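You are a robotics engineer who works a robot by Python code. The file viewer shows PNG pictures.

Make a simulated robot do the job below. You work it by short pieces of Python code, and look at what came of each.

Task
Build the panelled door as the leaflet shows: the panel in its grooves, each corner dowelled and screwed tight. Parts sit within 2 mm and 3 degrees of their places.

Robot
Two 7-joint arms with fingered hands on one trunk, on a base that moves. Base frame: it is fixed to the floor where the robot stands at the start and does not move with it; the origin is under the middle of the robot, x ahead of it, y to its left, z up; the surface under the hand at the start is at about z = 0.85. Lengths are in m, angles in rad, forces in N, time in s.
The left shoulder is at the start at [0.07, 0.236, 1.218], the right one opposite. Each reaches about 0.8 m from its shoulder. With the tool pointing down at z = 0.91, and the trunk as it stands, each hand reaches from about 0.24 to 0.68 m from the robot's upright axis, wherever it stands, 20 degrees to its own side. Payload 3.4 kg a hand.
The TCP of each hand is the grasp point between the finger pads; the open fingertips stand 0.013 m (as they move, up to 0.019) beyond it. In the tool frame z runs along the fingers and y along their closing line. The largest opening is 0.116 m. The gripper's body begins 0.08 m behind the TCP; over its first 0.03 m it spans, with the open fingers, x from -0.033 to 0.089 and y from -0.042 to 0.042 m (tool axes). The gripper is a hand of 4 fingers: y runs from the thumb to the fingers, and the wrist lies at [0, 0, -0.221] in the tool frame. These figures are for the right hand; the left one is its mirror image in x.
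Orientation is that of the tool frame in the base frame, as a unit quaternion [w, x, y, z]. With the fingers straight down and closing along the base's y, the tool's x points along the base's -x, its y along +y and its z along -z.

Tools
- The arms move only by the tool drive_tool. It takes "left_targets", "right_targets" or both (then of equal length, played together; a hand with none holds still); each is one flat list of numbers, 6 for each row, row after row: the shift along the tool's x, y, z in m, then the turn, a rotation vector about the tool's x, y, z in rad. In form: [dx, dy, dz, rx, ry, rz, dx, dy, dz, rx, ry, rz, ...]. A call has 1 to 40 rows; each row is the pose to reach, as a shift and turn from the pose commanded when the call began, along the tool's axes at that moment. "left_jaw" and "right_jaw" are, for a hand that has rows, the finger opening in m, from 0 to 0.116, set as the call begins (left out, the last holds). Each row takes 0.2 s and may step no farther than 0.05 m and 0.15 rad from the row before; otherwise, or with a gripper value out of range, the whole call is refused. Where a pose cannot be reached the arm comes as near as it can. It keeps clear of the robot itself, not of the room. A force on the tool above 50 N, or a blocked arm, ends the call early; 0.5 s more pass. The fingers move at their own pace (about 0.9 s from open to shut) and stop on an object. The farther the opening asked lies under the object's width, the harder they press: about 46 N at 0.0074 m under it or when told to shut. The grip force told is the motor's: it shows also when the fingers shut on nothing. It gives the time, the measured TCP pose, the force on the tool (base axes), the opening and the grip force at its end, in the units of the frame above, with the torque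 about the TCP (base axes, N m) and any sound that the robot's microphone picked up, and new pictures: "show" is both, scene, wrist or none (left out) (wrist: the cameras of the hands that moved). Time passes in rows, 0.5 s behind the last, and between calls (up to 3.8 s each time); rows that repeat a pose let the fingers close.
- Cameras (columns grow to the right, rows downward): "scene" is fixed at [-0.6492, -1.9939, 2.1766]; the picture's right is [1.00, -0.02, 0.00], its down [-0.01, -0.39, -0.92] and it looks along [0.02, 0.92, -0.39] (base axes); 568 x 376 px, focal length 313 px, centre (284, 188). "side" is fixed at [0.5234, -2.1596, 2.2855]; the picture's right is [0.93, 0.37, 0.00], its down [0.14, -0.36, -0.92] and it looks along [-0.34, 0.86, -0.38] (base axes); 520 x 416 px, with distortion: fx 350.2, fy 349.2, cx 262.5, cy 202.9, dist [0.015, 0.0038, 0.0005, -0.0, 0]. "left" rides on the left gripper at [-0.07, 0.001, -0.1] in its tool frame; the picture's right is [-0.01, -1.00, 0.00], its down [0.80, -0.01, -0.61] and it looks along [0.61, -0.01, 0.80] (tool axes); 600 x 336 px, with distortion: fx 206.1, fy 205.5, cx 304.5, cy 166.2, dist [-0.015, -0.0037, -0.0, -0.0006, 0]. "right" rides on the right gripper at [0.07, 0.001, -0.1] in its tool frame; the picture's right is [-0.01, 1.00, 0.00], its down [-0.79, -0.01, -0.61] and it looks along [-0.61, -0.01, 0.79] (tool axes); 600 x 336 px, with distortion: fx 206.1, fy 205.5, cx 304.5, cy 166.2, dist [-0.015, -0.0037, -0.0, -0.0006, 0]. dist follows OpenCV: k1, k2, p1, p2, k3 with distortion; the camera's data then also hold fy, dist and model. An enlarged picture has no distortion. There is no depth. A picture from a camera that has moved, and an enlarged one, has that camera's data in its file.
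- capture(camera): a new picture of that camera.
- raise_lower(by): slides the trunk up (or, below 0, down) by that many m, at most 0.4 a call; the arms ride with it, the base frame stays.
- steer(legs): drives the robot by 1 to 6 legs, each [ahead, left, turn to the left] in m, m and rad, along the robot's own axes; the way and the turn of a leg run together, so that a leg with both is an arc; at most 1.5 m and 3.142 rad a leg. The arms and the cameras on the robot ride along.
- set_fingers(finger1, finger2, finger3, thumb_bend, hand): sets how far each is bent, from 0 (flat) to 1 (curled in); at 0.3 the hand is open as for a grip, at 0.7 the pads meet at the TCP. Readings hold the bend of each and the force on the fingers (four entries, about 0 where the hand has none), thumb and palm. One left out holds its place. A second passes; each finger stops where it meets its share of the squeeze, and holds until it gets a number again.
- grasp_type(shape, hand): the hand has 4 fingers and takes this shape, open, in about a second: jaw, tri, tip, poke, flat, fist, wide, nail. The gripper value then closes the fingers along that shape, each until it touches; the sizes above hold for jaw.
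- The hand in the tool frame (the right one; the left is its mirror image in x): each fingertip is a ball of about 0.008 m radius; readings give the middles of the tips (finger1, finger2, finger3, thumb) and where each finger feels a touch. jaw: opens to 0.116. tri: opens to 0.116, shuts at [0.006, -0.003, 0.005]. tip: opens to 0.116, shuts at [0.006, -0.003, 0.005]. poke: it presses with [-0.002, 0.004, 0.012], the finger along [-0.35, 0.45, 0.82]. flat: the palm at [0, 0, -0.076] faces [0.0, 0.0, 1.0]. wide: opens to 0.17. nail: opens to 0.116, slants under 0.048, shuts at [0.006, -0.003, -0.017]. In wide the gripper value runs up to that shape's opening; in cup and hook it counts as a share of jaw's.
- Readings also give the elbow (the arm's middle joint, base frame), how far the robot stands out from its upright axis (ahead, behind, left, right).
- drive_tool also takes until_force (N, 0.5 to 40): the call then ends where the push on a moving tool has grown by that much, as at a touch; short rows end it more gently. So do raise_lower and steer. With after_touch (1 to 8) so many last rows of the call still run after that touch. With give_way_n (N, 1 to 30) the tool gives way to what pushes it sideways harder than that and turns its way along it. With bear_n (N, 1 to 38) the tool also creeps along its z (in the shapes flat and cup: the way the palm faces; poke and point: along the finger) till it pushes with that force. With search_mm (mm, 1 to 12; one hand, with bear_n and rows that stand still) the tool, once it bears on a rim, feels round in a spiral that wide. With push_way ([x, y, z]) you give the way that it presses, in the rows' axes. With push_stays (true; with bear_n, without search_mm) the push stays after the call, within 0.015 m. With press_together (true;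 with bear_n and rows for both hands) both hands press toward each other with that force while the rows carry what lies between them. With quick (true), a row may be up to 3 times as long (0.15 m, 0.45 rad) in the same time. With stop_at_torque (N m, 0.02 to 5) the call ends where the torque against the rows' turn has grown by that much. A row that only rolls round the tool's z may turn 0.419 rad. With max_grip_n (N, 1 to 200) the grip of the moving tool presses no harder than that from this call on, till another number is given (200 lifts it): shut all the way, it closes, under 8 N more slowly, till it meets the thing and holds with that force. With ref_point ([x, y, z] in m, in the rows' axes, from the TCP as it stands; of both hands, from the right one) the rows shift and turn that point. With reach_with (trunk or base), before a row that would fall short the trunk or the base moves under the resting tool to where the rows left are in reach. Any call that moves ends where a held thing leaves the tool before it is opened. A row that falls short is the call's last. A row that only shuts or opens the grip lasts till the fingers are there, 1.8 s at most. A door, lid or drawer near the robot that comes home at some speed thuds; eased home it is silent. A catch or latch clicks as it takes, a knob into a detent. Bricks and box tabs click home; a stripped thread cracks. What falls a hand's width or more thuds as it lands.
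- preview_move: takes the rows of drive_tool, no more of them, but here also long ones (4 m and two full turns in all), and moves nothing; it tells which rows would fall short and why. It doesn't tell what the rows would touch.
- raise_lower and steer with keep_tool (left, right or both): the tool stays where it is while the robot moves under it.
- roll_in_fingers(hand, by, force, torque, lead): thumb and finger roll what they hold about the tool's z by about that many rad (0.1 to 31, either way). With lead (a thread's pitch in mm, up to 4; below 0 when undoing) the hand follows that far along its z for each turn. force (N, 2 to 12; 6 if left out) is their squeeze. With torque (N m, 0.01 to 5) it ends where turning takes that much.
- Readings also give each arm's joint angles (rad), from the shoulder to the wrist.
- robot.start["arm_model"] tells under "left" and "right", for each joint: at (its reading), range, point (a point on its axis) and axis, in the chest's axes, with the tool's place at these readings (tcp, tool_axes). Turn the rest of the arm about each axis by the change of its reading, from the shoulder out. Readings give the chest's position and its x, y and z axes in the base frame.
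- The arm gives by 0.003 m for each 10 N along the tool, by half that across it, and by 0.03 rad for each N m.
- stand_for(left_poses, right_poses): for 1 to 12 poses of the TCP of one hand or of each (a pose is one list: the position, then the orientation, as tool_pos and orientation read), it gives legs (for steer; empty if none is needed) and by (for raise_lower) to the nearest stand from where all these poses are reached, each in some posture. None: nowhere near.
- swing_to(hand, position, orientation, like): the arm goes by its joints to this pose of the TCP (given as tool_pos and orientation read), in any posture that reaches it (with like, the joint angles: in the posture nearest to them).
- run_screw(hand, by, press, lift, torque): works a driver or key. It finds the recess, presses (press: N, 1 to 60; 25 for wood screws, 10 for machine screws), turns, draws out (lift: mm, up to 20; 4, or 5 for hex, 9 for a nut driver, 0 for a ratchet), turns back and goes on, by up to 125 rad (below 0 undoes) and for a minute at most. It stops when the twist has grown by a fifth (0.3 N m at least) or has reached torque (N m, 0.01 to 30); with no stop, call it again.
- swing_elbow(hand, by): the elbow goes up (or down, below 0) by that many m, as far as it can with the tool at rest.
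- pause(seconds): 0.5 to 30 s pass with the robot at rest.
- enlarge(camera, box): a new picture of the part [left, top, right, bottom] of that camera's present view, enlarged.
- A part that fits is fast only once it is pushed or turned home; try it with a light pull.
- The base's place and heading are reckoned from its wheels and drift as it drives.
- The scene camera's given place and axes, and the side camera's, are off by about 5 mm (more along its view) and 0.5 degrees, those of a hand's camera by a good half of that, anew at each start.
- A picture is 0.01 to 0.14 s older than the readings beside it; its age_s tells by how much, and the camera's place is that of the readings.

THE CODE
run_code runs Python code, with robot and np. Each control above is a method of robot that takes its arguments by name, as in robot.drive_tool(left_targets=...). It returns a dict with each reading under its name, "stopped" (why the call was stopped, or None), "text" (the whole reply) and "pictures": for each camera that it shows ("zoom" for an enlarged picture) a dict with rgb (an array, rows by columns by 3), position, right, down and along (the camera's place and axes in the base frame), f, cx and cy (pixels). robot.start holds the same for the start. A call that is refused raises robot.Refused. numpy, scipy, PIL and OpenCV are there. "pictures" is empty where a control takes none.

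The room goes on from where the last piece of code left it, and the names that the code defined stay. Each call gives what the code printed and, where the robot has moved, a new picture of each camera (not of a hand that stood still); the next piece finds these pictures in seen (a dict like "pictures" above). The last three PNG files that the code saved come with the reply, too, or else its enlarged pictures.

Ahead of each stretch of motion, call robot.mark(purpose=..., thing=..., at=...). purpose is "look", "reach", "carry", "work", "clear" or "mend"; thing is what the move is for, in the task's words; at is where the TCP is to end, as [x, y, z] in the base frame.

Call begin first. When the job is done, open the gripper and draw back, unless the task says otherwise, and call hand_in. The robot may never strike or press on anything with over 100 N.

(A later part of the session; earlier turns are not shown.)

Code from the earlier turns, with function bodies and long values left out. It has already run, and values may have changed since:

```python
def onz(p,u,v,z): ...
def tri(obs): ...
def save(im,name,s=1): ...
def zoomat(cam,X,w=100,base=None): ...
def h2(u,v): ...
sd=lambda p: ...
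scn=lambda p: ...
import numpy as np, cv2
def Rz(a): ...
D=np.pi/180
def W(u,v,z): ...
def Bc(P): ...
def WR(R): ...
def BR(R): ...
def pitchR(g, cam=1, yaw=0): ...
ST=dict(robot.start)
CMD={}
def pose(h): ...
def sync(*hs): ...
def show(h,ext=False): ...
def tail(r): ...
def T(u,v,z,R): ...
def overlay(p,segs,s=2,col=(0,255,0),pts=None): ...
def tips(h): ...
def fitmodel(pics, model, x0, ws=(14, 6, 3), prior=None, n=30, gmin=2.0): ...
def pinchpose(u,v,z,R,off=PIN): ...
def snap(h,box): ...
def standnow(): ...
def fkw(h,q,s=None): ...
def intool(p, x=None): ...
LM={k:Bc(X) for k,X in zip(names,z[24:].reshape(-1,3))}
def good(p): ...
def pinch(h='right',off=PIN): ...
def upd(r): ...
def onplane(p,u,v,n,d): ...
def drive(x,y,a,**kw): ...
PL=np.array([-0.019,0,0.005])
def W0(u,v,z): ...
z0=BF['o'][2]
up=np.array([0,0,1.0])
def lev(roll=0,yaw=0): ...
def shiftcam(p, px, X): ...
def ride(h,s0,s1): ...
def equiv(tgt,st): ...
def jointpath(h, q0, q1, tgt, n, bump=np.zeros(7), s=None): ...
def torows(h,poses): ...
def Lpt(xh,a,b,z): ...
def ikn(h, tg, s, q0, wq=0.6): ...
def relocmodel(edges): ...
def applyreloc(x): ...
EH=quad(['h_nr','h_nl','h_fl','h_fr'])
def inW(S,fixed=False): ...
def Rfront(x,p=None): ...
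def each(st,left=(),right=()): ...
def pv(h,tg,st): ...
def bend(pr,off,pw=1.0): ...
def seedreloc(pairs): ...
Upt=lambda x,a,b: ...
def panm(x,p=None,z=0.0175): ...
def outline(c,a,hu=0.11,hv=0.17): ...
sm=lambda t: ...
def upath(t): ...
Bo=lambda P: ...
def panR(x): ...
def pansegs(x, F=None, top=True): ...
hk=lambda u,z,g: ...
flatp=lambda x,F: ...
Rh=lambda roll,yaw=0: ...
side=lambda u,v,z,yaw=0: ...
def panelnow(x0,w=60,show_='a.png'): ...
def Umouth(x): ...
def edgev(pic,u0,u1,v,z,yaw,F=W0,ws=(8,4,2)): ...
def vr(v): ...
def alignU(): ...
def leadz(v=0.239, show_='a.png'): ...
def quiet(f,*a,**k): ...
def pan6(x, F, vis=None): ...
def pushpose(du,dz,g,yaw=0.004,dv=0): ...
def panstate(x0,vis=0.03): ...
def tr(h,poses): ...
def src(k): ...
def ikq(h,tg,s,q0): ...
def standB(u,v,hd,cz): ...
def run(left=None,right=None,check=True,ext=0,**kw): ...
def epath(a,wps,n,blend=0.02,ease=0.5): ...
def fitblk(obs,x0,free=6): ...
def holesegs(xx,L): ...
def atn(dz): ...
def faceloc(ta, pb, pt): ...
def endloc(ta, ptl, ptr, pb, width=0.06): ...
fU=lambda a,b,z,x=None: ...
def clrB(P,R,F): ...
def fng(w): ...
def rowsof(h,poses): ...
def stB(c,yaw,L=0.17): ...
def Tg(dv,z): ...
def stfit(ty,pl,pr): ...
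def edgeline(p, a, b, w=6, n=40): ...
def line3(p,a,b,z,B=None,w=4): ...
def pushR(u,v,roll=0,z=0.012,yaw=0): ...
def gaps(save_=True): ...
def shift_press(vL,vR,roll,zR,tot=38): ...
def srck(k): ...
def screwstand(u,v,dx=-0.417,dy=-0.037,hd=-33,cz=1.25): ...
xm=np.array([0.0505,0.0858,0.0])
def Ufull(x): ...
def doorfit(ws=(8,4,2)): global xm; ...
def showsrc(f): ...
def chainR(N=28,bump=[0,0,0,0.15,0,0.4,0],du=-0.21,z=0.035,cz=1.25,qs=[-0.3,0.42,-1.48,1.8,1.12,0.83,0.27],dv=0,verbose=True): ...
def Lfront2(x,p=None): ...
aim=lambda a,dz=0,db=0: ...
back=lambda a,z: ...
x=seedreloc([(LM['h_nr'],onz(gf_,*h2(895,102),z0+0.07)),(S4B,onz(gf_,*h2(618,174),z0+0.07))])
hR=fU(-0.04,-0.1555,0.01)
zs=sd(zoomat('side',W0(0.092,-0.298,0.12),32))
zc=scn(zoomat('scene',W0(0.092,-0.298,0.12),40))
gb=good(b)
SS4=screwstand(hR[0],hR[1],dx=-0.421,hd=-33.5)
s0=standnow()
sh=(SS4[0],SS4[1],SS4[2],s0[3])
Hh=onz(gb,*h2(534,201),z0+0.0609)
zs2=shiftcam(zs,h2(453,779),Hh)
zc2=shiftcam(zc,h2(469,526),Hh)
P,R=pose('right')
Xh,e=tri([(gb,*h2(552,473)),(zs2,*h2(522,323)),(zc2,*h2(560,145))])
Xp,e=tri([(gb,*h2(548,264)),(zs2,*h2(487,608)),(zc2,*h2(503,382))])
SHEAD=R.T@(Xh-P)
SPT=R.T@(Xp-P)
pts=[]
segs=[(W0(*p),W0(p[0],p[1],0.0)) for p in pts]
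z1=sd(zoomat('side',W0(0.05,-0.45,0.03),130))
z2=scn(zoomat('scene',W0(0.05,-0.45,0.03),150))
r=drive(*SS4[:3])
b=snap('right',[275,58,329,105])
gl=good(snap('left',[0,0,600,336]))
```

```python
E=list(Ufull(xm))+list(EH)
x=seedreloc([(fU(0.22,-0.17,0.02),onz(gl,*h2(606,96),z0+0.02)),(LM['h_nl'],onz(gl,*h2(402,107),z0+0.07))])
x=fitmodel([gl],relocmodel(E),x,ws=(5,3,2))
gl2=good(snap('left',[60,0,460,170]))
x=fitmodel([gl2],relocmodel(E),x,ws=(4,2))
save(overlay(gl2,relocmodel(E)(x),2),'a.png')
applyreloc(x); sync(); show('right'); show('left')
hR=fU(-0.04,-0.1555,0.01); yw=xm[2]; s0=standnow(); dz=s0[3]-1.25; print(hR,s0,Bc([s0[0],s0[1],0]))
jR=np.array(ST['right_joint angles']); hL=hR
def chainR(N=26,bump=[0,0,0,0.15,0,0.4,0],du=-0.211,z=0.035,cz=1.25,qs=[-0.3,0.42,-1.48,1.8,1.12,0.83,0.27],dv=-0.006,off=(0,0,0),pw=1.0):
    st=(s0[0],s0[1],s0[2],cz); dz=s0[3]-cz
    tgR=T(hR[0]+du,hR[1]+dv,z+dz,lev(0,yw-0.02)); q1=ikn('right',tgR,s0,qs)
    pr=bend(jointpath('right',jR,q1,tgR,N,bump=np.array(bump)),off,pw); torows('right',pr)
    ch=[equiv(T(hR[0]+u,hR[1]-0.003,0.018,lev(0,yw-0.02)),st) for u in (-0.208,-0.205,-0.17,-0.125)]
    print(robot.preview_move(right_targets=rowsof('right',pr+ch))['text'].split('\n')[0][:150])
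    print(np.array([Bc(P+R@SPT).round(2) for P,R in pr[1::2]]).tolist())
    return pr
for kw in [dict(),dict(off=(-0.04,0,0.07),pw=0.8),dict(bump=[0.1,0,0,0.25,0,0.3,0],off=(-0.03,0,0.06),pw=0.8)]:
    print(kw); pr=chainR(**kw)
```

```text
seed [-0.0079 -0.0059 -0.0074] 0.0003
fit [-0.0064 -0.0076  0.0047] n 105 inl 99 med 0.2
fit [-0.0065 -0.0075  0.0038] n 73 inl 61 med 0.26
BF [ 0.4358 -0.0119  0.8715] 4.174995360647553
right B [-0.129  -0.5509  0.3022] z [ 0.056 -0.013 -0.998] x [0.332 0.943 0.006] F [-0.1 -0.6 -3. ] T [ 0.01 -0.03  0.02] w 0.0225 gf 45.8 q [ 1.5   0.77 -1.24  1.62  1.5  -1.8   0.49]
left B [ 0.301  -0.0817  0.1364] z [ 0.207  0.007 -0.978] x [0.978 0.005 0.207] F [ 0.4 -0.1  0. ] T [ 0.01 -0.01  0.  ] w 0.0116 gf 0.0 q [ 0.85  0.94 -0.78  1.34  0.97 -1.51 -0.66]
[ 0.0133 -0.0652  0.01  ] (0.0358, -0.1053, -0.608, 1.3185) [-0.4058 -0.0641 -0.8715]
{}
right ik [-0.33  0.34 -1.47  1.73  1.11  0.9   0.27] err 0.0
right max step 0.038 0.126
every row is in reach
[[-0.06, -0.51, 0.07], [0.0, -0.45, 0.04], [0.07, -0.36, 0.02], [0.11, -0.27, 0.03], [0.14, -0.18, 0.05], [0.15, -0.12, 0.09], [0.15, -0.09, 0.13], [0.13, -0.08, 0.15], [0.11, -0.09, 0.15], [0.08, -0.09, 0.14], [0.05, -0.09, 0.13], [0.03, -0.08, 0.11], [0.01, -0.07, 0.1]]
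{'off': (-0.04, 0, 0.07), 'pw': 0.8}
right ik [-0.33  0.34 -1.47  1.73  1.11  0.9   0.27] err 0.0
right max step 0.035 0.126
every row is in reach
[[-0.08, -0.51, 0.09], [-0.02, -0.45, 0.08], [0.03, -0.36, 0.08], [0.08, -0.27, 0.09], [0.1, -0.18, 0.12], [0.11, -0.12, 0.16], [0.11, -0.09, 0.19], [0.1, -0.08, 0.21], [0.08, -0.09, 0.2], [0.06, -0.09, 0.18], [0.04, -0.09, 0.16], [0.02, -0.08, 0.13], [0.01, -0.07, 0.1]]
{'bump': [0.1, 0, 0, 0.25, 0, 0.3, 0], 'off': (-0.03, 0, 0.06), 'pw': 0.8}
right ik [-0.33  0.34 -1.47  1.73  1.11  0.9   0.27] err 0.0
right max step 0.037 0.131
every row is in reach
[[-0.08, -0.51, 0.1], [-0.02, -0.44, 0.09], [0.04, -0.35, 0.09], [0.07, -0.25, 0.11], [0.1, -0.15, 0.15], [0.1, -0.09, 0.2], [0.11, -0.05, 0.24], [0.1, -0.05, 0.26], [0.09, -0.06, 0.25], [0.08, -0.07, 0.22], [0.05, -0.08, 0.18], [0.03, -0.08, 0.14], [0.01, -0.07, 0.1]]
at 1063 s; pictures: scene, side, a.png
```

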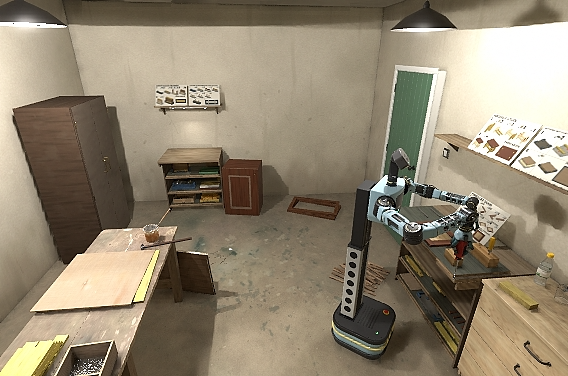

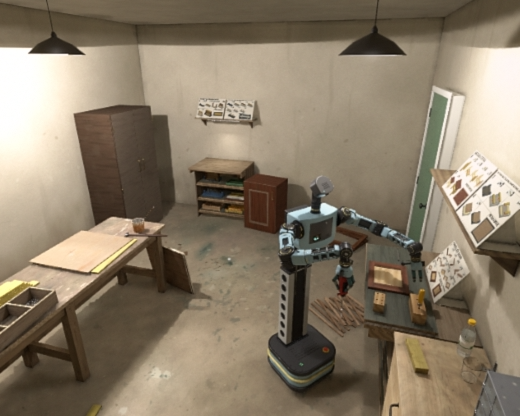

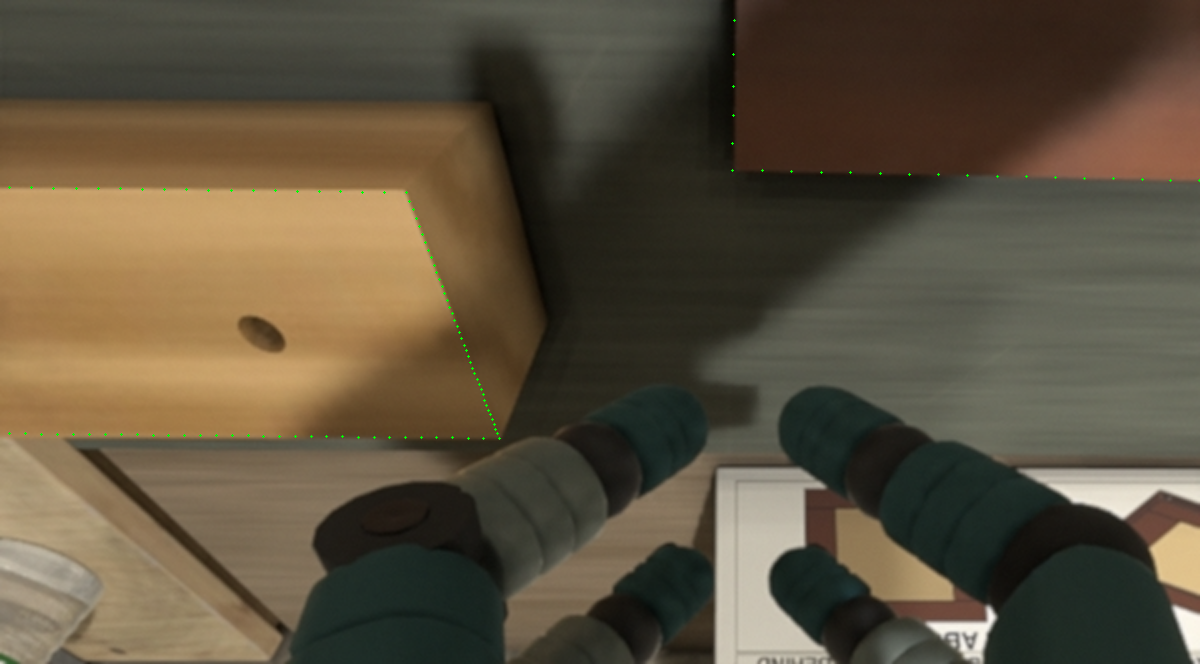

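```python
from scipy.interpolate import CubicSpline
def shaped(N=26,bump=[0,0,0,0.15,0,0.2,0],um=0.06,zm=0.135,k=(0.0,0.42,0.8,0.96,1.0),du=-0.211,z=0.035,dv=-0.006):
    st=(s0[0],s0[1],s0[2],1.25); dz=s0[3]-1.25
    tgR=T(hR[0]+du,hR[1]+dv,z+dz,lev(0,yw-0.02)); q1=quiet(ikn,'right',tgR,s0,[-0.3,0.42,-1.48,1.8,1.12,0.83,0.27])
    pr=jointpath('right',jR,q1,tgR,N,bump=np.array(bump))
    a=Bc(CMD['right'][0]+CMD['right'][1]@SPT); b=Bc(tgR[0]+tgR[1]@SPT)
    ts=[0,0.25,0.5,0.75,1]
    K=np.array([[a[0],a[1],a[2]],[a[0]+0.62*(um-a[0]),a[1]+k[1]*(b[1]-a[1]),0.5*(a[2]+zm)],[um,a[1]+k[2]*(b[1]-a[1]),zm],[0.35*b[0]+0.65*um,a[1]+k[3]*(b[1]-a[1]),zm],b])
    cs=CubicSpline(ts,K,bc_type='natural')
    out=[(W(*cs((i+1)/N))-R@SPT,R) for i,(P,R) in enumerate(pr)]
    torows('right',out)
    ch=[equiv(T(hR[0]+u,hR[1]-0.003,0.018,lev(0,yw-0.02)),st) for u in (-0.208,-0.205,-0.17,-0.125)]
    print(robot.preview_move(right_targets=rowsof('right',out+ch))['text'].split('\n')[0][:200])
    print(np.array([Bc(P+R@SPT).round(2) for P,R in out[1::2]]).tolist())
    return out
for kw in [dict(),dict(um=0.09),dict(um=0.09,bump=[0,0,0,0.15,0,0.4,0]),dict(um=0.09,bump=[0,0,0,0.0,0,0.0,0]),dict(um=0.11,bump=[0,0,0,0.15,0,0.4,0],zm=0.145)]:
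    print(kw); pr=shaped(**kw)
```

```text
{}
right max step 0.028 0.117
right hand would fall short: row 23, 24, 25, 26, 27, 28, 29, 30 (row 23: the arm would meet the robot's body; short by 0.015 m and 0.052 rad; another posture of the arm reaches the last pose; with rea
[[-0.09, -0.49, 0.1], [-0.05, -0.43, 0.11], [-0.02, -0.37, 0.12], [0.01, -0.3, 0.12], [0.04, -0.24, 0.13], [0.06, -0.19, 0.13], [0.06, -0.15, 0.14], [0.06, -0.12, 0.14], [0.05, -0.1, 0.14], [0.04, -0.09, 0.13], [0.03, -0.08, 0.12], [0.02, -0.07, 0.11], [0.01, -0.07, 0.1]]
{'um': 0.09}
right max step 0.029 0.117
right hand would fall short: row 23, 24, 25, 26, 27, 28, 29, 30 (row 23: the arm would meet the robot's body; short by 0.019 m and 0.07 rad; another posture of the arm reaches the last pose; with reac
[[-0.08, -0.49, 0.1], [-0.04, -0.43, 0.11], [-0.0, -0.37, 0.12], [0.03, -0.3, 0.12], [0.06, -0.24, 0.13], [0.08, -0.19, 0.13], [0.09, -0.15, 0.14], [0.09, -0.12, 0.14], [0.07, -0.1, 0.14], [0.06, -0.09, 0.13], [0.04, -0.08, 0.12], [0.02, -0.07, 0.11], [0.01, -0.07, 0.1]]
{'um': 0.09, 'bump': [0, 0, 0, 0.15, 0, 0.4, 0]}
right max step 0.03 0.126
right hand would fall short: row 21, 23, 24, 25, 26, 27, 28, 29, 30 (row 21: the arm would meet the robot's body; short by 0.004 m and 0.017 rad; another posture of the arm reaches the last pose; with
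[[-0.08, -0.49, 0.1], [-0.04, -0.43, 0.11], [-0.0, -0.37, 0.12], [0.03, -0.3, 0.12], [0.06, -0.24, 0.13], [0.08, -0.19, 0.13], [0.09, -0.15, 0.14], [0.09, -0.12, 0.14], [0.07, -0.1, 0.14], [0.06, -0.09, 0.13], [0.04, -0.08, 0.12], [0.02, -0.07, 0.11], [0.01, -0.07, 0.1]]
{'um': 0.09, 'bump': [0, 0, 0, 0.0, 0, 0.0, 0]}
right max step 0.031 0.107
every row is in reach
[[-0.08, -0.49, 0.1], [-0.04, -0.43, 0.11], [-0.0, -0.37, 0.12], [0.03, -0.3, 0.12], [0.06, -0.24, 0.13], [0.08, -0.19, 0.13], [0.09, -0.15, 0.14], [0.09, -0.12, 0.14], [0.07, -0.1, 0.14], [0.06, -0.09, 0.13], [0.04, -0.08, 0.12], [0.02, -0.07, 0.11], [0.01, -0.07, 0.1]]
{'um': 0.11, 'bump': [0, 0, 0, 0.15, 0, 0.4, 0], 'zm': 0.145}
right max step 0.03 0.126
right hand would fall short: row 21, 23, 24, 25, 26, 27, 28, 29, 30 (row 21: the arm would meet the robot's body; short by 0.007 m and 0.017 rad; another posture of the arm reaches the last pose; with
[[-0.08, -0.49, 0.11], [-0.03, -0.43, 0.11], [0.01, -0.37, 0.12], [0.05, -0.3, 0.13], [0.08, -0.24, 0.14], [0.1, -0.19, 0.14], [0.11, -0.15, 0.15], [0.1, -0.12, 0.15], [0.09, -0.1, 0.15], [0.07, -0.09, 0.14], [0.05, -0.08, 0.13], [0.03, -0.07, 0.12], [0.01, -0.07, 0.1]]
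at 1063 s; pictures: scene, side
```

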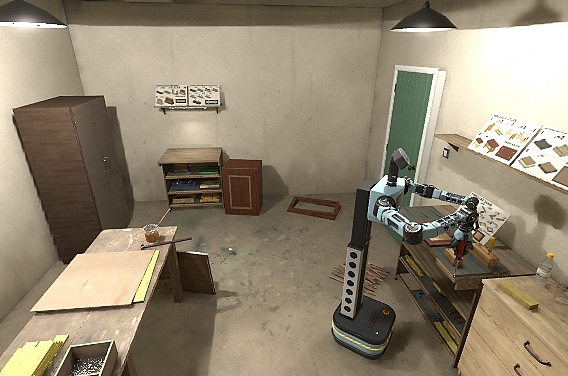

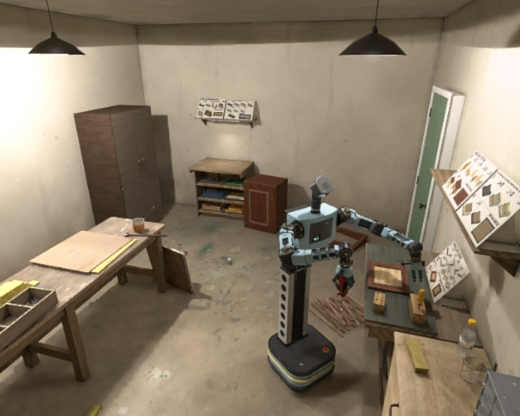

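```python
Z=[0]*7
import io,contextlib
for kw in [dict(um=0.07,bump=Z),dict(um=0.10,bump=Z),dict(um=0.09,bump=Z,zm=0.125),dict(um=0.09,bump=Z,zm=0.15),dict(um=0.09,bump=Z,du=-0.215),dict(um=0.09,bump=Z,du=-0.207),dict(um=0.09,bump=[0,0,0,-0.1,0,0,0]),dict(um=0.09,bump=[0,0,0,0.05,0,0.05,0]),dict(um=0.09,bump=[0.1,0,0,0,0,0,0])]:
    f=io.StringIO()
    with contextlib.redirect_stdout(f): pr=shaped(**kw)
    print(kw,f.getvalue().split('\n')[1][:130])
pr=shaped(um=0.09,bump=Z)
print(np.array([np.r_[Bc(P),BR(R)[:,2]].round(2) for P,R in pr[1::2]]))
```

```text
{'um': 0.07, 'bump': [0, 0, 0, 0, 0, 0, 0]} every row is in reach
{'um': 0.1, 'bump': [0, 0, 0, 0, 0, 0, 0]} every row is in reach
{'um': 0.09, 'bump': [0, 0, 0, 0, 0, 0, 0], 'zm': 0.125} every row is in reach
{'um': 0.09, 'bump': [0, 0, 0, 0, 0, 0, 0], 'zm': 0.15} every row is in reach
{'um': 0.09, 'bump': [0, 0, 0, 0, 0, 0, 0], 'du': -0.215} every row is in reach
{'um': 0.09, 'bump': [0, 0, 0, 0, 0, 0, 0], 'du': -0.207} every row is in reach
{'um': 0.09, 'bump': [0, 0, 0, -0.1, 0, 0, 0]} every row is in reach
{'um': 0.09, 'bump': [0, 0, 0, 0.05, 0, 0.05, 0]} every row is in reach
{'um': 0.09, 'bump': [0.1, 0, 0, 0, 0, 0, 0]} every row is in reach
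right max step 0.031 0.107
every row is in reach
[[-0.08, -0.49, 0.1], [-0.04, -0.43, 0.11], [-0.0, -0.37, 0.12], [0.03, -0.3, 0.12], [0.06, -0.24, 0.13], [0.08, -0.19, 0.13], [0.09, -0.15, 0.14], [0.09, -0.12, 0.14], [0.07, -0.1, 0.14], [0.06, -0.09, 0.13], [0.04, -0.08, 0.12], [0.02, -0.07, 0.11], [0.01, -0.07, 0.1]]
[[-0.1  -0.5   0.31  0.11  0.04 -0.99]
 [-0.07 -0.45  0.31  0.18  0.12 -0.98]
 [-0.05 -0.41  0.31  0.26  0.23 -0.94]
 [-0.03 -0.37  0.3   0.35  0.34 -0.87]
 [-0.02 -0.33  0.29  0.45  0.45 -0.77]
 [-0.02 -0.3   0.27  0.55  0.54 -0.64]
 [-0.04 -0.27  0.24  0.66  0.58 -0.48]
 [-0.06 -0.24  0.21  0.76  0.56 -0.32]
 [-0.1  -0.2   0.18  0.85  0.49 -0.19]
 [-0.13 -0.17  0.16  0.93  0.37 -0.08]
 [-0.16 -0.13  0.13  0.97  0.23 -0.02]
 [-0.18 -0.1   0.12  1.    0.09 -0.  ]
 [-0.2  -0.07  0.1   1.   -0.03  0.  ]]
at 1063 s; pictures: scene, side
```

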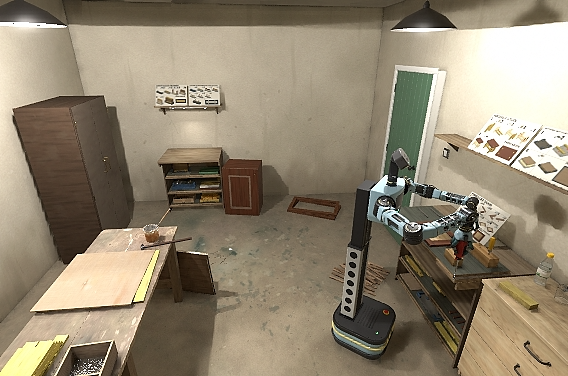

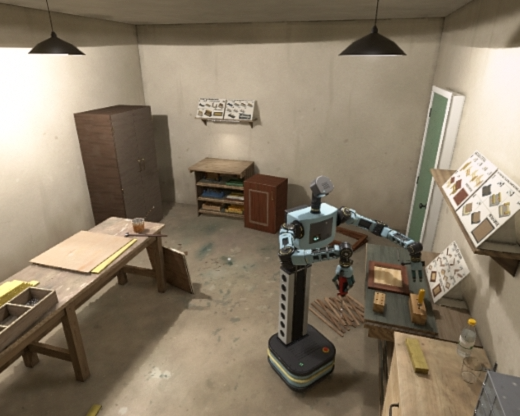

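```python
pr=shaped(um=0.07,bump=Z,N=24)
tgL=pinchpose(*fU(0.22+0.024,-0.1555+0.008,0)[:2],0.04+dz,pitchR(12*D,1,yw),PL)
pl=epath(CMD['left'],[tgL],8)
robot.mark(purpose='carry',thing='last screw to the right corner',at=list(W(hR[0]-0.205,hR[1]-0.003,0.017)))
r=run(left=pl,right=pr,ext=1); print(ST['chest position'])
b=snap('right',[275,58,329,105]); save(overlay(intool(b),[],2,pts=[SHEAD,SPT]),'a.png')
full=snap('right',[0,0,600,336]); gf_=good(full); save(overlay(gf_,inW(Ufull(xm))+inW(EH),2),'b.png')
gl=good(snap('left',[0,0,600,336])); save(overlay(gl,inW(Ufull(xm))+inW(EH),2),'c.png')
```

```text
right max step 0.032 0.116
every row is in reach
[[-0.08, -0.49, 0.11], [-0.04, -0.42, 0.11], [-0.0, -0.35, 0.12], [0.03, -0.28, 0.12], [0.06, -0.22, 0.13], [0.07, -0.17, 0.13], [0.07, -0.13, 0.14], [0.06, -0.11, 0.14], [0.05, -0.09, 0.13], [0.03, -0.08, 0.13], [0.02, -0.07, 0.11], [0.01, -0.07, 0.1]]
left B [ 0.3183 -0.0573  0.1165] z [ 0.207 -0.004 -0.978] x [ 0.978 -0.008  0.207] F [ 1.   0.9 -0.6] T [ 0.01 -0.03  0.04] w 0.0116 gf 0.1 q [ 0.82  0.94 -0.77  1.26  0.98 -1.44 -0.75]
   tips [[-0.0183, 0.0135, 0.0043], [0.0188, 0.014, 0.005], [0.0191, -0.0146, 0.0055], [-0.0185, -0.0141, 0.005]] bend [0.66, 0.66, 0.66, 0.66] ff [0.0, 0.1, 0.0, 0.0, 0.1, 0.0]
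   err mm [ 3.4  2.3 -0.8] rot [-0.003  0.001 -0.001]
right B [-0.1976 -0.0702  0.1061] z [ 0.999 -0.033 -0.006] x [0.006 0.005 1.   ] F [ 0.4  0.1 -3.3] T [-0.04 -0.03  0.  ] w 0.0223 gf 46.3 q [ 0.35  0.15 -2.2   1.74  1.76  1.53  0.16]
   tips [[0.0193, 0.0087, 0.0029], [-0.0182, 0.0186, 0.0034], [-0.0195, -0.0233, 0.0027], [0.0209, -0.0117, 0.001]] bend [0.7, 0.63, 0.6, 0.65] ff [56.5, 59.6, 56.7, 0.0, 57.4, 0.4]
   err mm [0.1 1.  2.6] rot [-0.005  0.006 -0.006]
t 1070.3 stopped: None | stops so far: 1, the hardest at 51 N
[0.0413, -0.1066, 1.3188]
at 1070 s; pictures: scene, right, left, side, a.png, b.png, c.png
```

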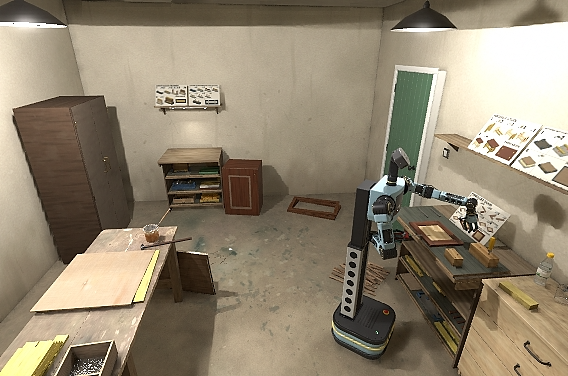

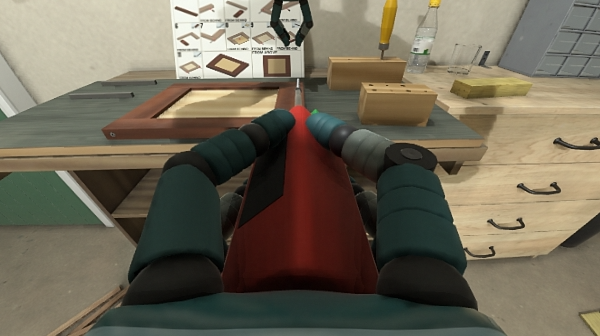

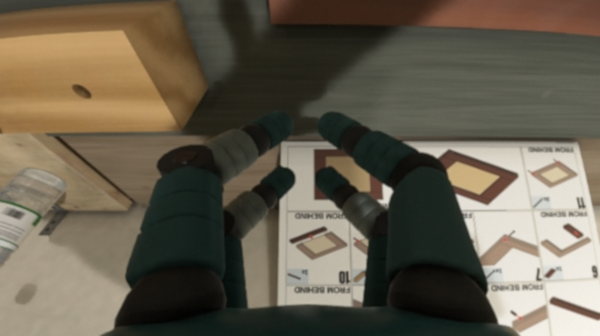

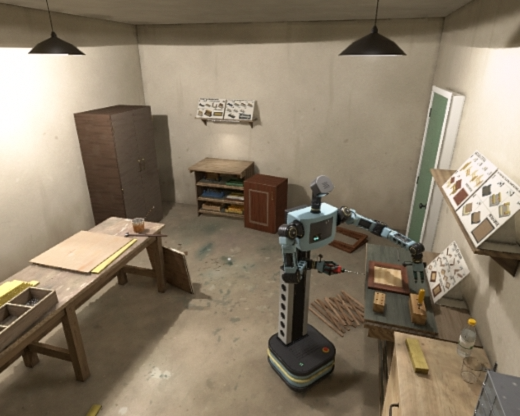

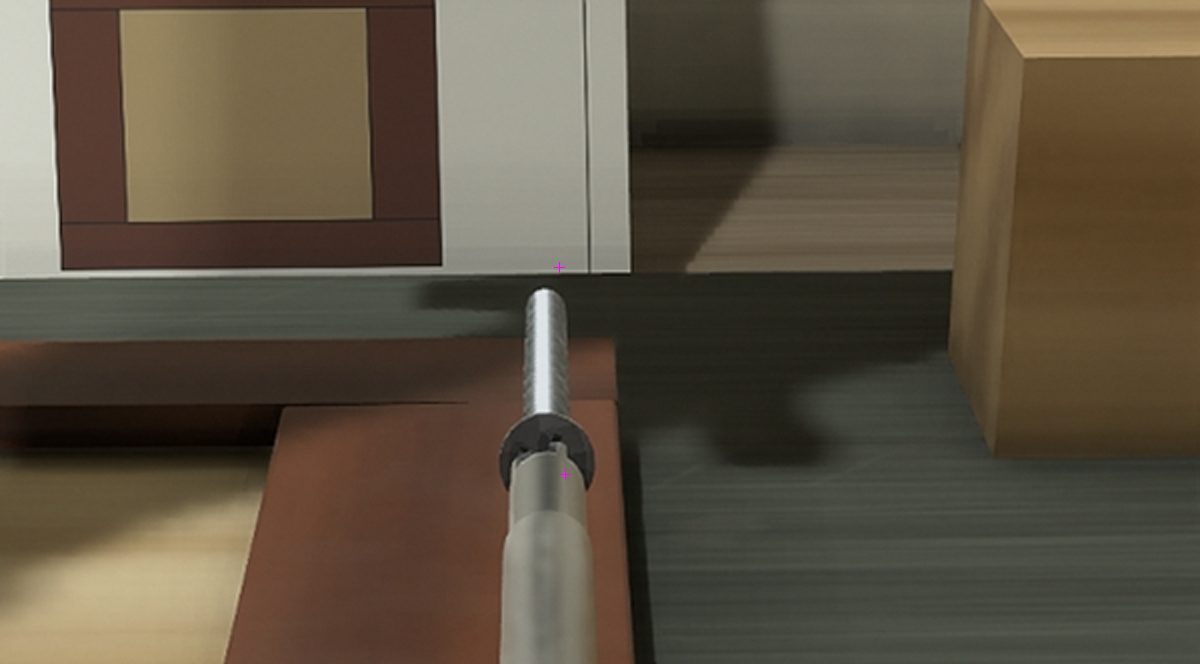

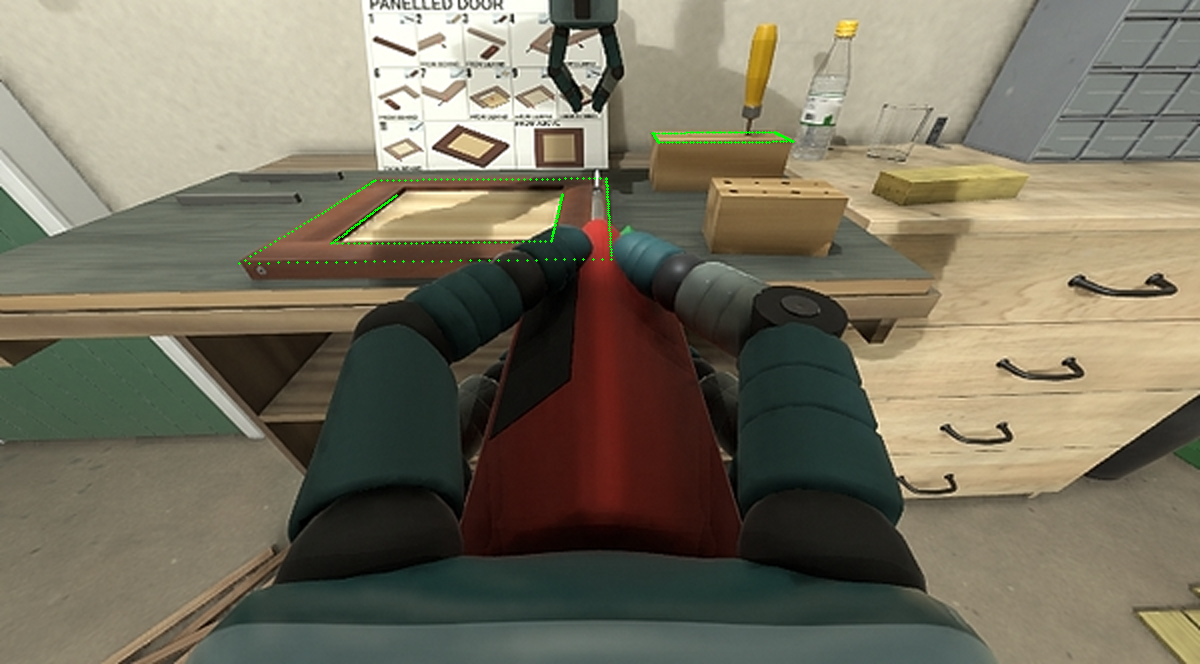

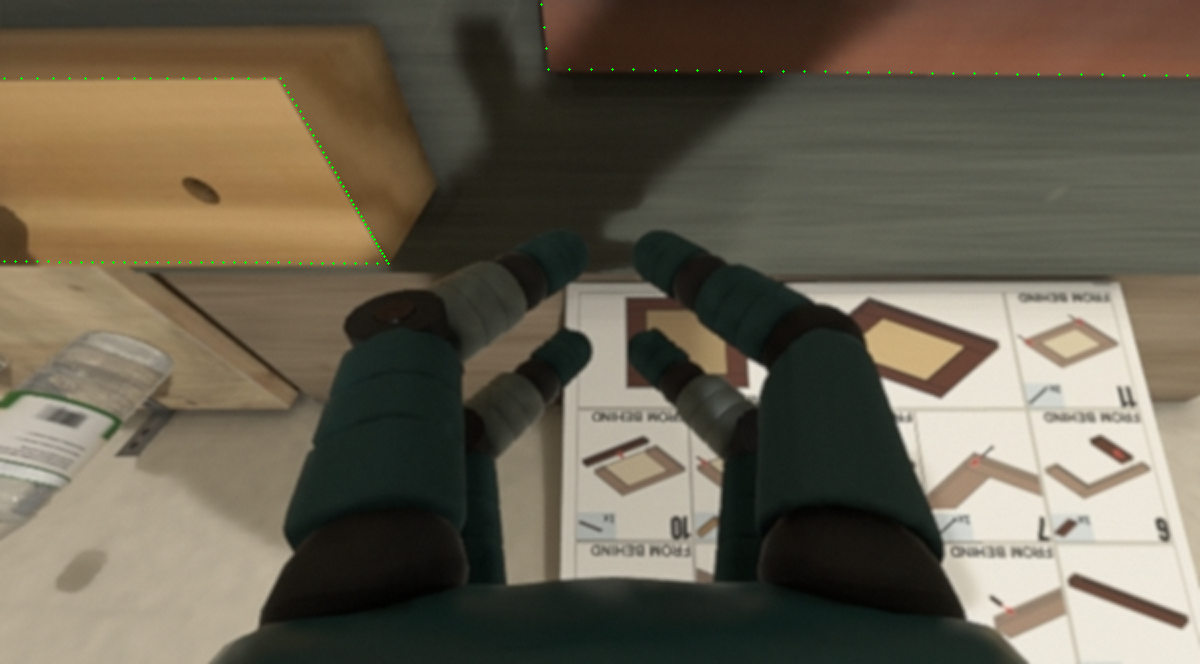

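```python
print([ (k,Bc(ST[k]).round(3)) for k in ST if 'elbow' in k])
st=(s0[0],s0[1],s0[2],1.25); sync()
ch=[equiv(T(hR[0]+u,hR[1]-0.005,0.016,lev(0,yw-0.02)),st) for u in (-0.208,-0.205,-0.17,-0.15,-0.125)]
pv_=robot.preview_move(right_targets=rowsof('right',ch))['text']; print(pv_[:200])
q=np.array(ST['right_joint angles'])
for t in ch: q=ikn('right',t,standnow(),q); print(Bc(fkw('right',q,standnow())[2][3]).round(3))
assert pv_.startswith('every row') and Bc(ST['right_elbow'])[0]<-0.15
P,R=pose('right')
robot.mark(purpose='carry',thing='last screw to the right corner',at=list(P-0.069*up))
r=upd(robot.raise_lower(by=-0.069)); sync(); show('right'); show('left'); print(ST['chest position'],tail(r))
def Rfront2(x,p=None):
    R_=WR(Rz(x[2])); c=W(x[0],x[1],x[3]); f=lambda a,b,z: c+R_@np.array([a,-b,z])
    return [(f(0,-0.02,0.02),f(0,-0.32,0.02)),(f(0,-0.02,0),f(0,-0.32,0)),(f(0,0.0145,0.003),f(0,0.0145,0.02)),(f(0,-0.3255,0.0),f(0,-0.3255,0.02)),
            (f(0.01,0.0145,0.02),f(0.26,0.0145,0.02)),(f(0.05,-0.0455,0.02),f(0.22,-0.0455,0.02)),(f(0.26,0.01,0.02),f(0.26,-0.3,0.02)),(f(0.04,-0.06,0.02),f(0.04,-0.26,0.02)),(f(0.01,-0.3255,0.02),f(0.26,-0.3255,0.02))]
xh=np.array([hR[0],hR[1],yw,0.0])
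b=snap('right',[215,40,345,120]); gb=good(b); gw2=good(snap('right',[70,50,220,135]))
xh=fitmodel([gb,gw2],Rfront2,xh,ws=(10,6,3),prior=[1,1,1,0.01])
save(overlay(gb,Rfront2(xh),2,pts=[Lpt(xh,0,0,0.01)]+tips('left')),'a.png'); save(overlay(gw2,Rfront2(xh),2),'b.png')
g=good(snap('right',[275,58,329,105])); save(g,'c.png',2)
```

```text
[('left_elbow', array([0.043, 0.147, 0.342])), ('right_elbow', array([-0.449, -0.356,  0.186]))]
every row is in reach
right fingertips at the last pose, as now bent (base frame): [[0.334, -0.097, 0.973], [0.335, -0.107, 0.935], [0.333, -0.065, 0.935], [0.331, -0.077, 0.975]]
right ik [ 0.34  0.14 -2.2   1.64  1.76  1.51  0.24] err 0.0
[-0.447 -0.351  0.184]
right ik [ 0.35  0.13 -2.2   1.64  1.77  1.51  0.24] err 0.0
[-0.446 -0.35   0.184]
right ik [ 0.38  0.09 -2.14  1.59  1.82  1.45  0.25] err 0.0
[-0.43  -0.346  0.187]
right ik [ 0.4   0.06 -2.11  1.56  1.85  1.41  0.26] err 0.0
[-0.421 -0.344  0.189]
right ik [ 0.42  0.02 -2.08  1.52  1.88  1.37  0.28] err 0.0
[-0.41  -0.339  0.192]
right B [-0.1981 -0.0703  0.0372] z [ 0.999 -0.035 -0.006] x [0.006 0.004 1.   ] F [ 0.1 -0.  -3.5] T [-0.03 -0.04 -0.02] w 0.0223 gf 45.7 q [ 0.35  0.16 -2.2   1.74  1.76  1.52  0.16]
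left B [ 0.3161 -0.0571  0.0469] z [ 0.207 -0.004 -0.978] x [ 0.978 -0.008  0.207] F [-0.2 -0.3  0. ] T [ 0.    0.04 -0.01] w 0.0116 gf 0.1 q [ 0.82  0.95 -0.78  1.26  0.99 -1.44 -0.74]
[0.0417, -0.1063, 1.2495] stops so far: 1, the hardest at 51 N
fit [ 0.0138 -0.0655 -0.0078  0.0016] n 233 inl 164 med 0.27
at 1072 s; pictures: scene, right, left, side, a.png, b.png, c.png
```

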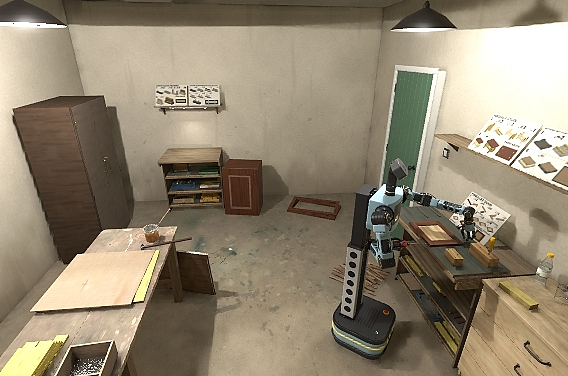

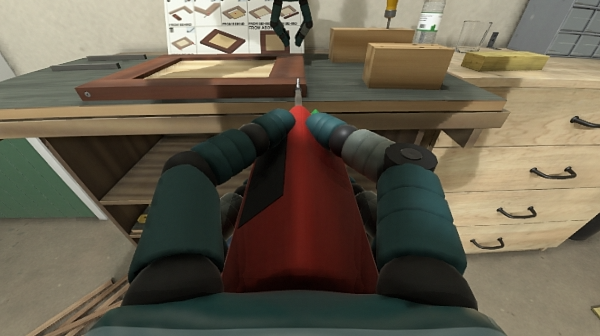

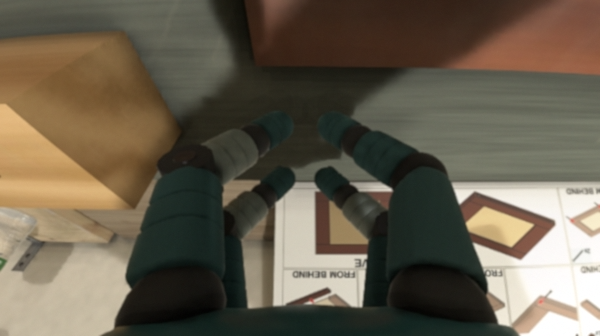

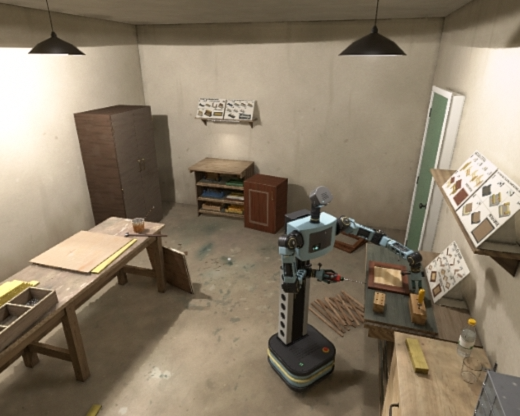

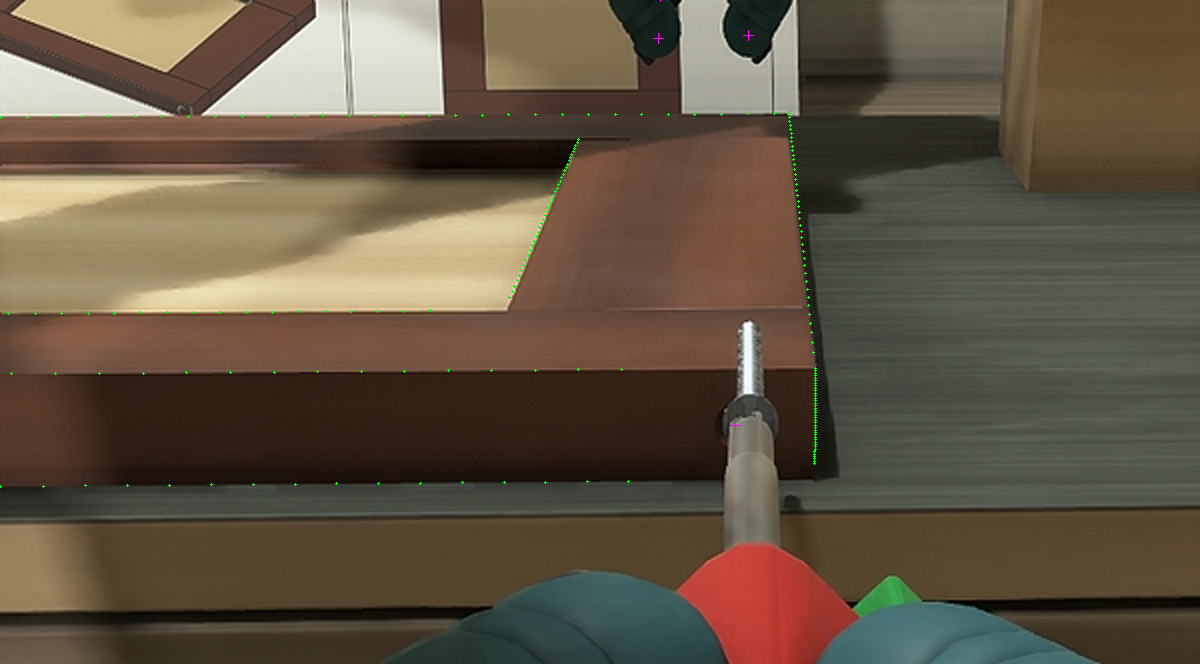

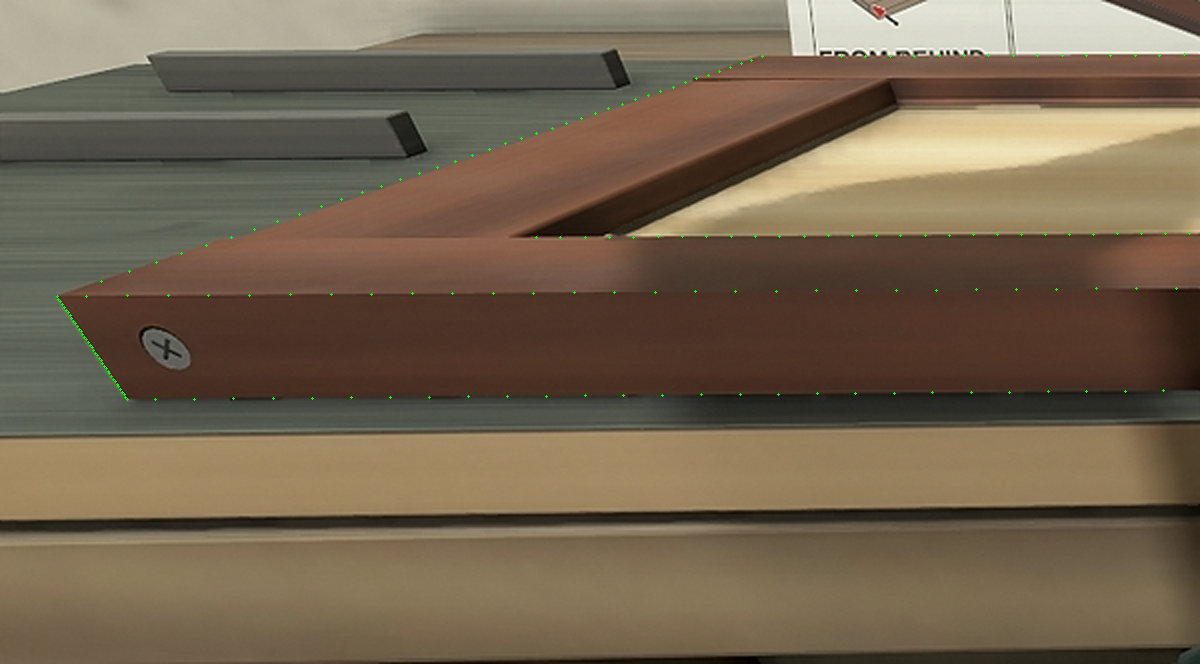

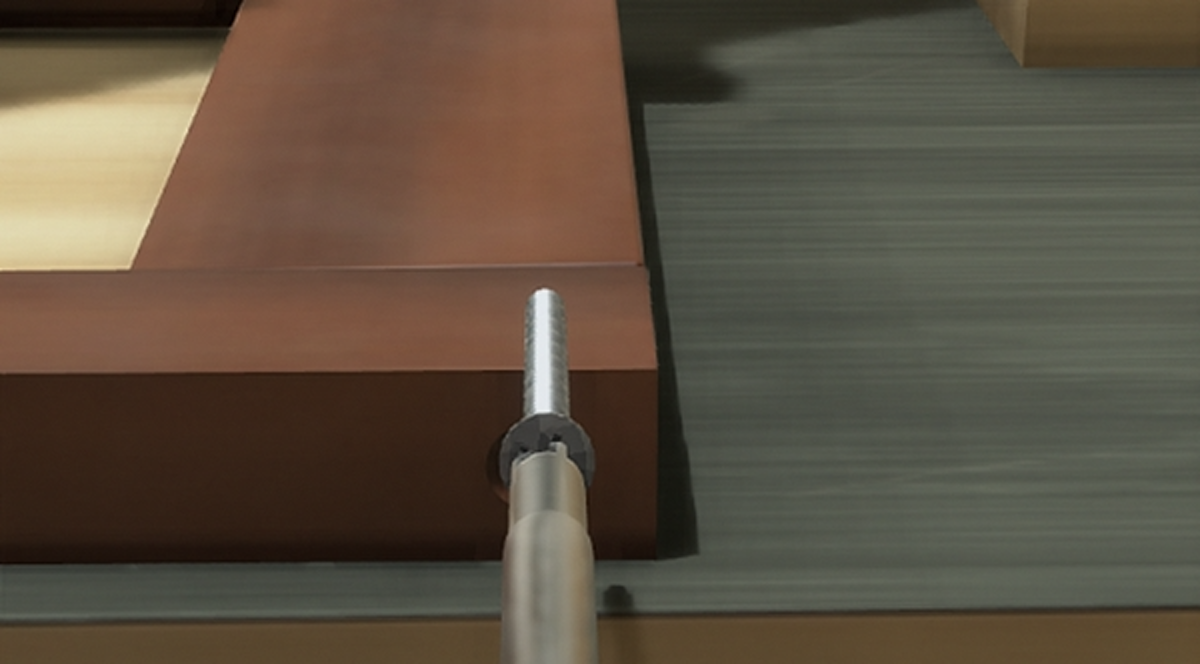

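```python
P,R=pose('right')
SPT=R.T@(onplane(g,*h2(545,297),R[:,2],(P+R[:,2]*0.2015)@R[:,2])-P); SHEAD=R.T@(onplane(g,*h2(547,461),R[:,2],(P+R[:,2]*0.1365)@R[:,2])-P); print(SPT,SHEAD)
ywd=xh[2]; Rr=WR(lev(0,ywd-0.018))
aim=lambda a,dz=0,db=0: (Lpt(xh,a,db,0.0102+dz)-Rr@SPT,Rr)
Rl=WR(pitchR(12*D,1,ywd)); back=lambda a,z: (Lpt(xh,0.26+0.011+a,0.008,z-xh[3])-Rl@PL,Rl)
sync()
wr=epath(CMD['right'],[aim(-0.009,0.006),aim(-0.005)],5,blend=0.004); wl=epath(CMD['left'],[back(0.010,0.024),back(0.006,0.0105),back(0.0025,0.009)],5,blend=0.006)
print(robot.preview_move(right_targets=rowsof('right',wr+[aim(0.03,-0.004),aim(0.072,-0.004)]))['text'][:100])
robot.mark(purpose='reach',thing='back the door, last screw to its hole',at=list(aim(-0.005)[0]))
r=run(left=wl,right=wr)
print('left PL',pinch('left',PL))
P,R=pose('right'); print('point - hole',((P+R@SPT-Lpt(xh,0,0,0.01))@WR(Rz(ywd))*1000).round(1))
b=snap('right',[272,58,327,103]); gb=good(b); save(overlay(gb,Rfront2(xh),2,pts=[Lpt(xh,0,0,0.01)]),'a.png')
zs=sd(zoomat('side',W0(0.0,-0.065,0.012),14)); save(zs,'c.png',2)
save(overlay(good(snap('left',[200,40,420,200])),Rfront2(xh),2),'b.png')
```

```text
[-0.0047 -0.0088  0.2015] [-0.0006 -0.0068  0.1365]
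every row is in reach
right fingertips at the last pose, as now bent (base frame): [[0.329, -0.099, 
left B [ 0.306  -0.0598  0.0172] z [ 0.207 -0.004 -0.978] x [ 0.978 -0.008  0.207] F [0.1 0.3 0.3] T [-0.03 -0.02  0.01] w 0.0116 gf 0.1 q [ 0.76  0.94 -0.79  1.28  0.97 -1.38 -0.71]
   err mm [ 1.1  0.1 -0.6] rot [-0.003  0.001 -0.001]
right B [-0.1949 -0.069   0.0163] z [ 1.    -0.023  0.003] x [-0.003 -0.001  1.   ] F [ 0.   0.3 -3.4] T [ 0.01 -0.05  0.01] w 0.0223 gf 46.0 q [ 0.33  0.14 -2.2   1.64  1.74  1.5   0.24]
   err mm [-2.   0.1 -0.2] rot [ 0.001 -0.003  0.002]
t 1073.3 stopped: None | stops so far: 1, the hardest at 51 N
left PL [ 0.2885 -0.0596  0.0084]
point - hole [-7.   0.5  0.6]
at 1073 s; pictures: scene, right, left, side, a.png, c.png, b.png
```

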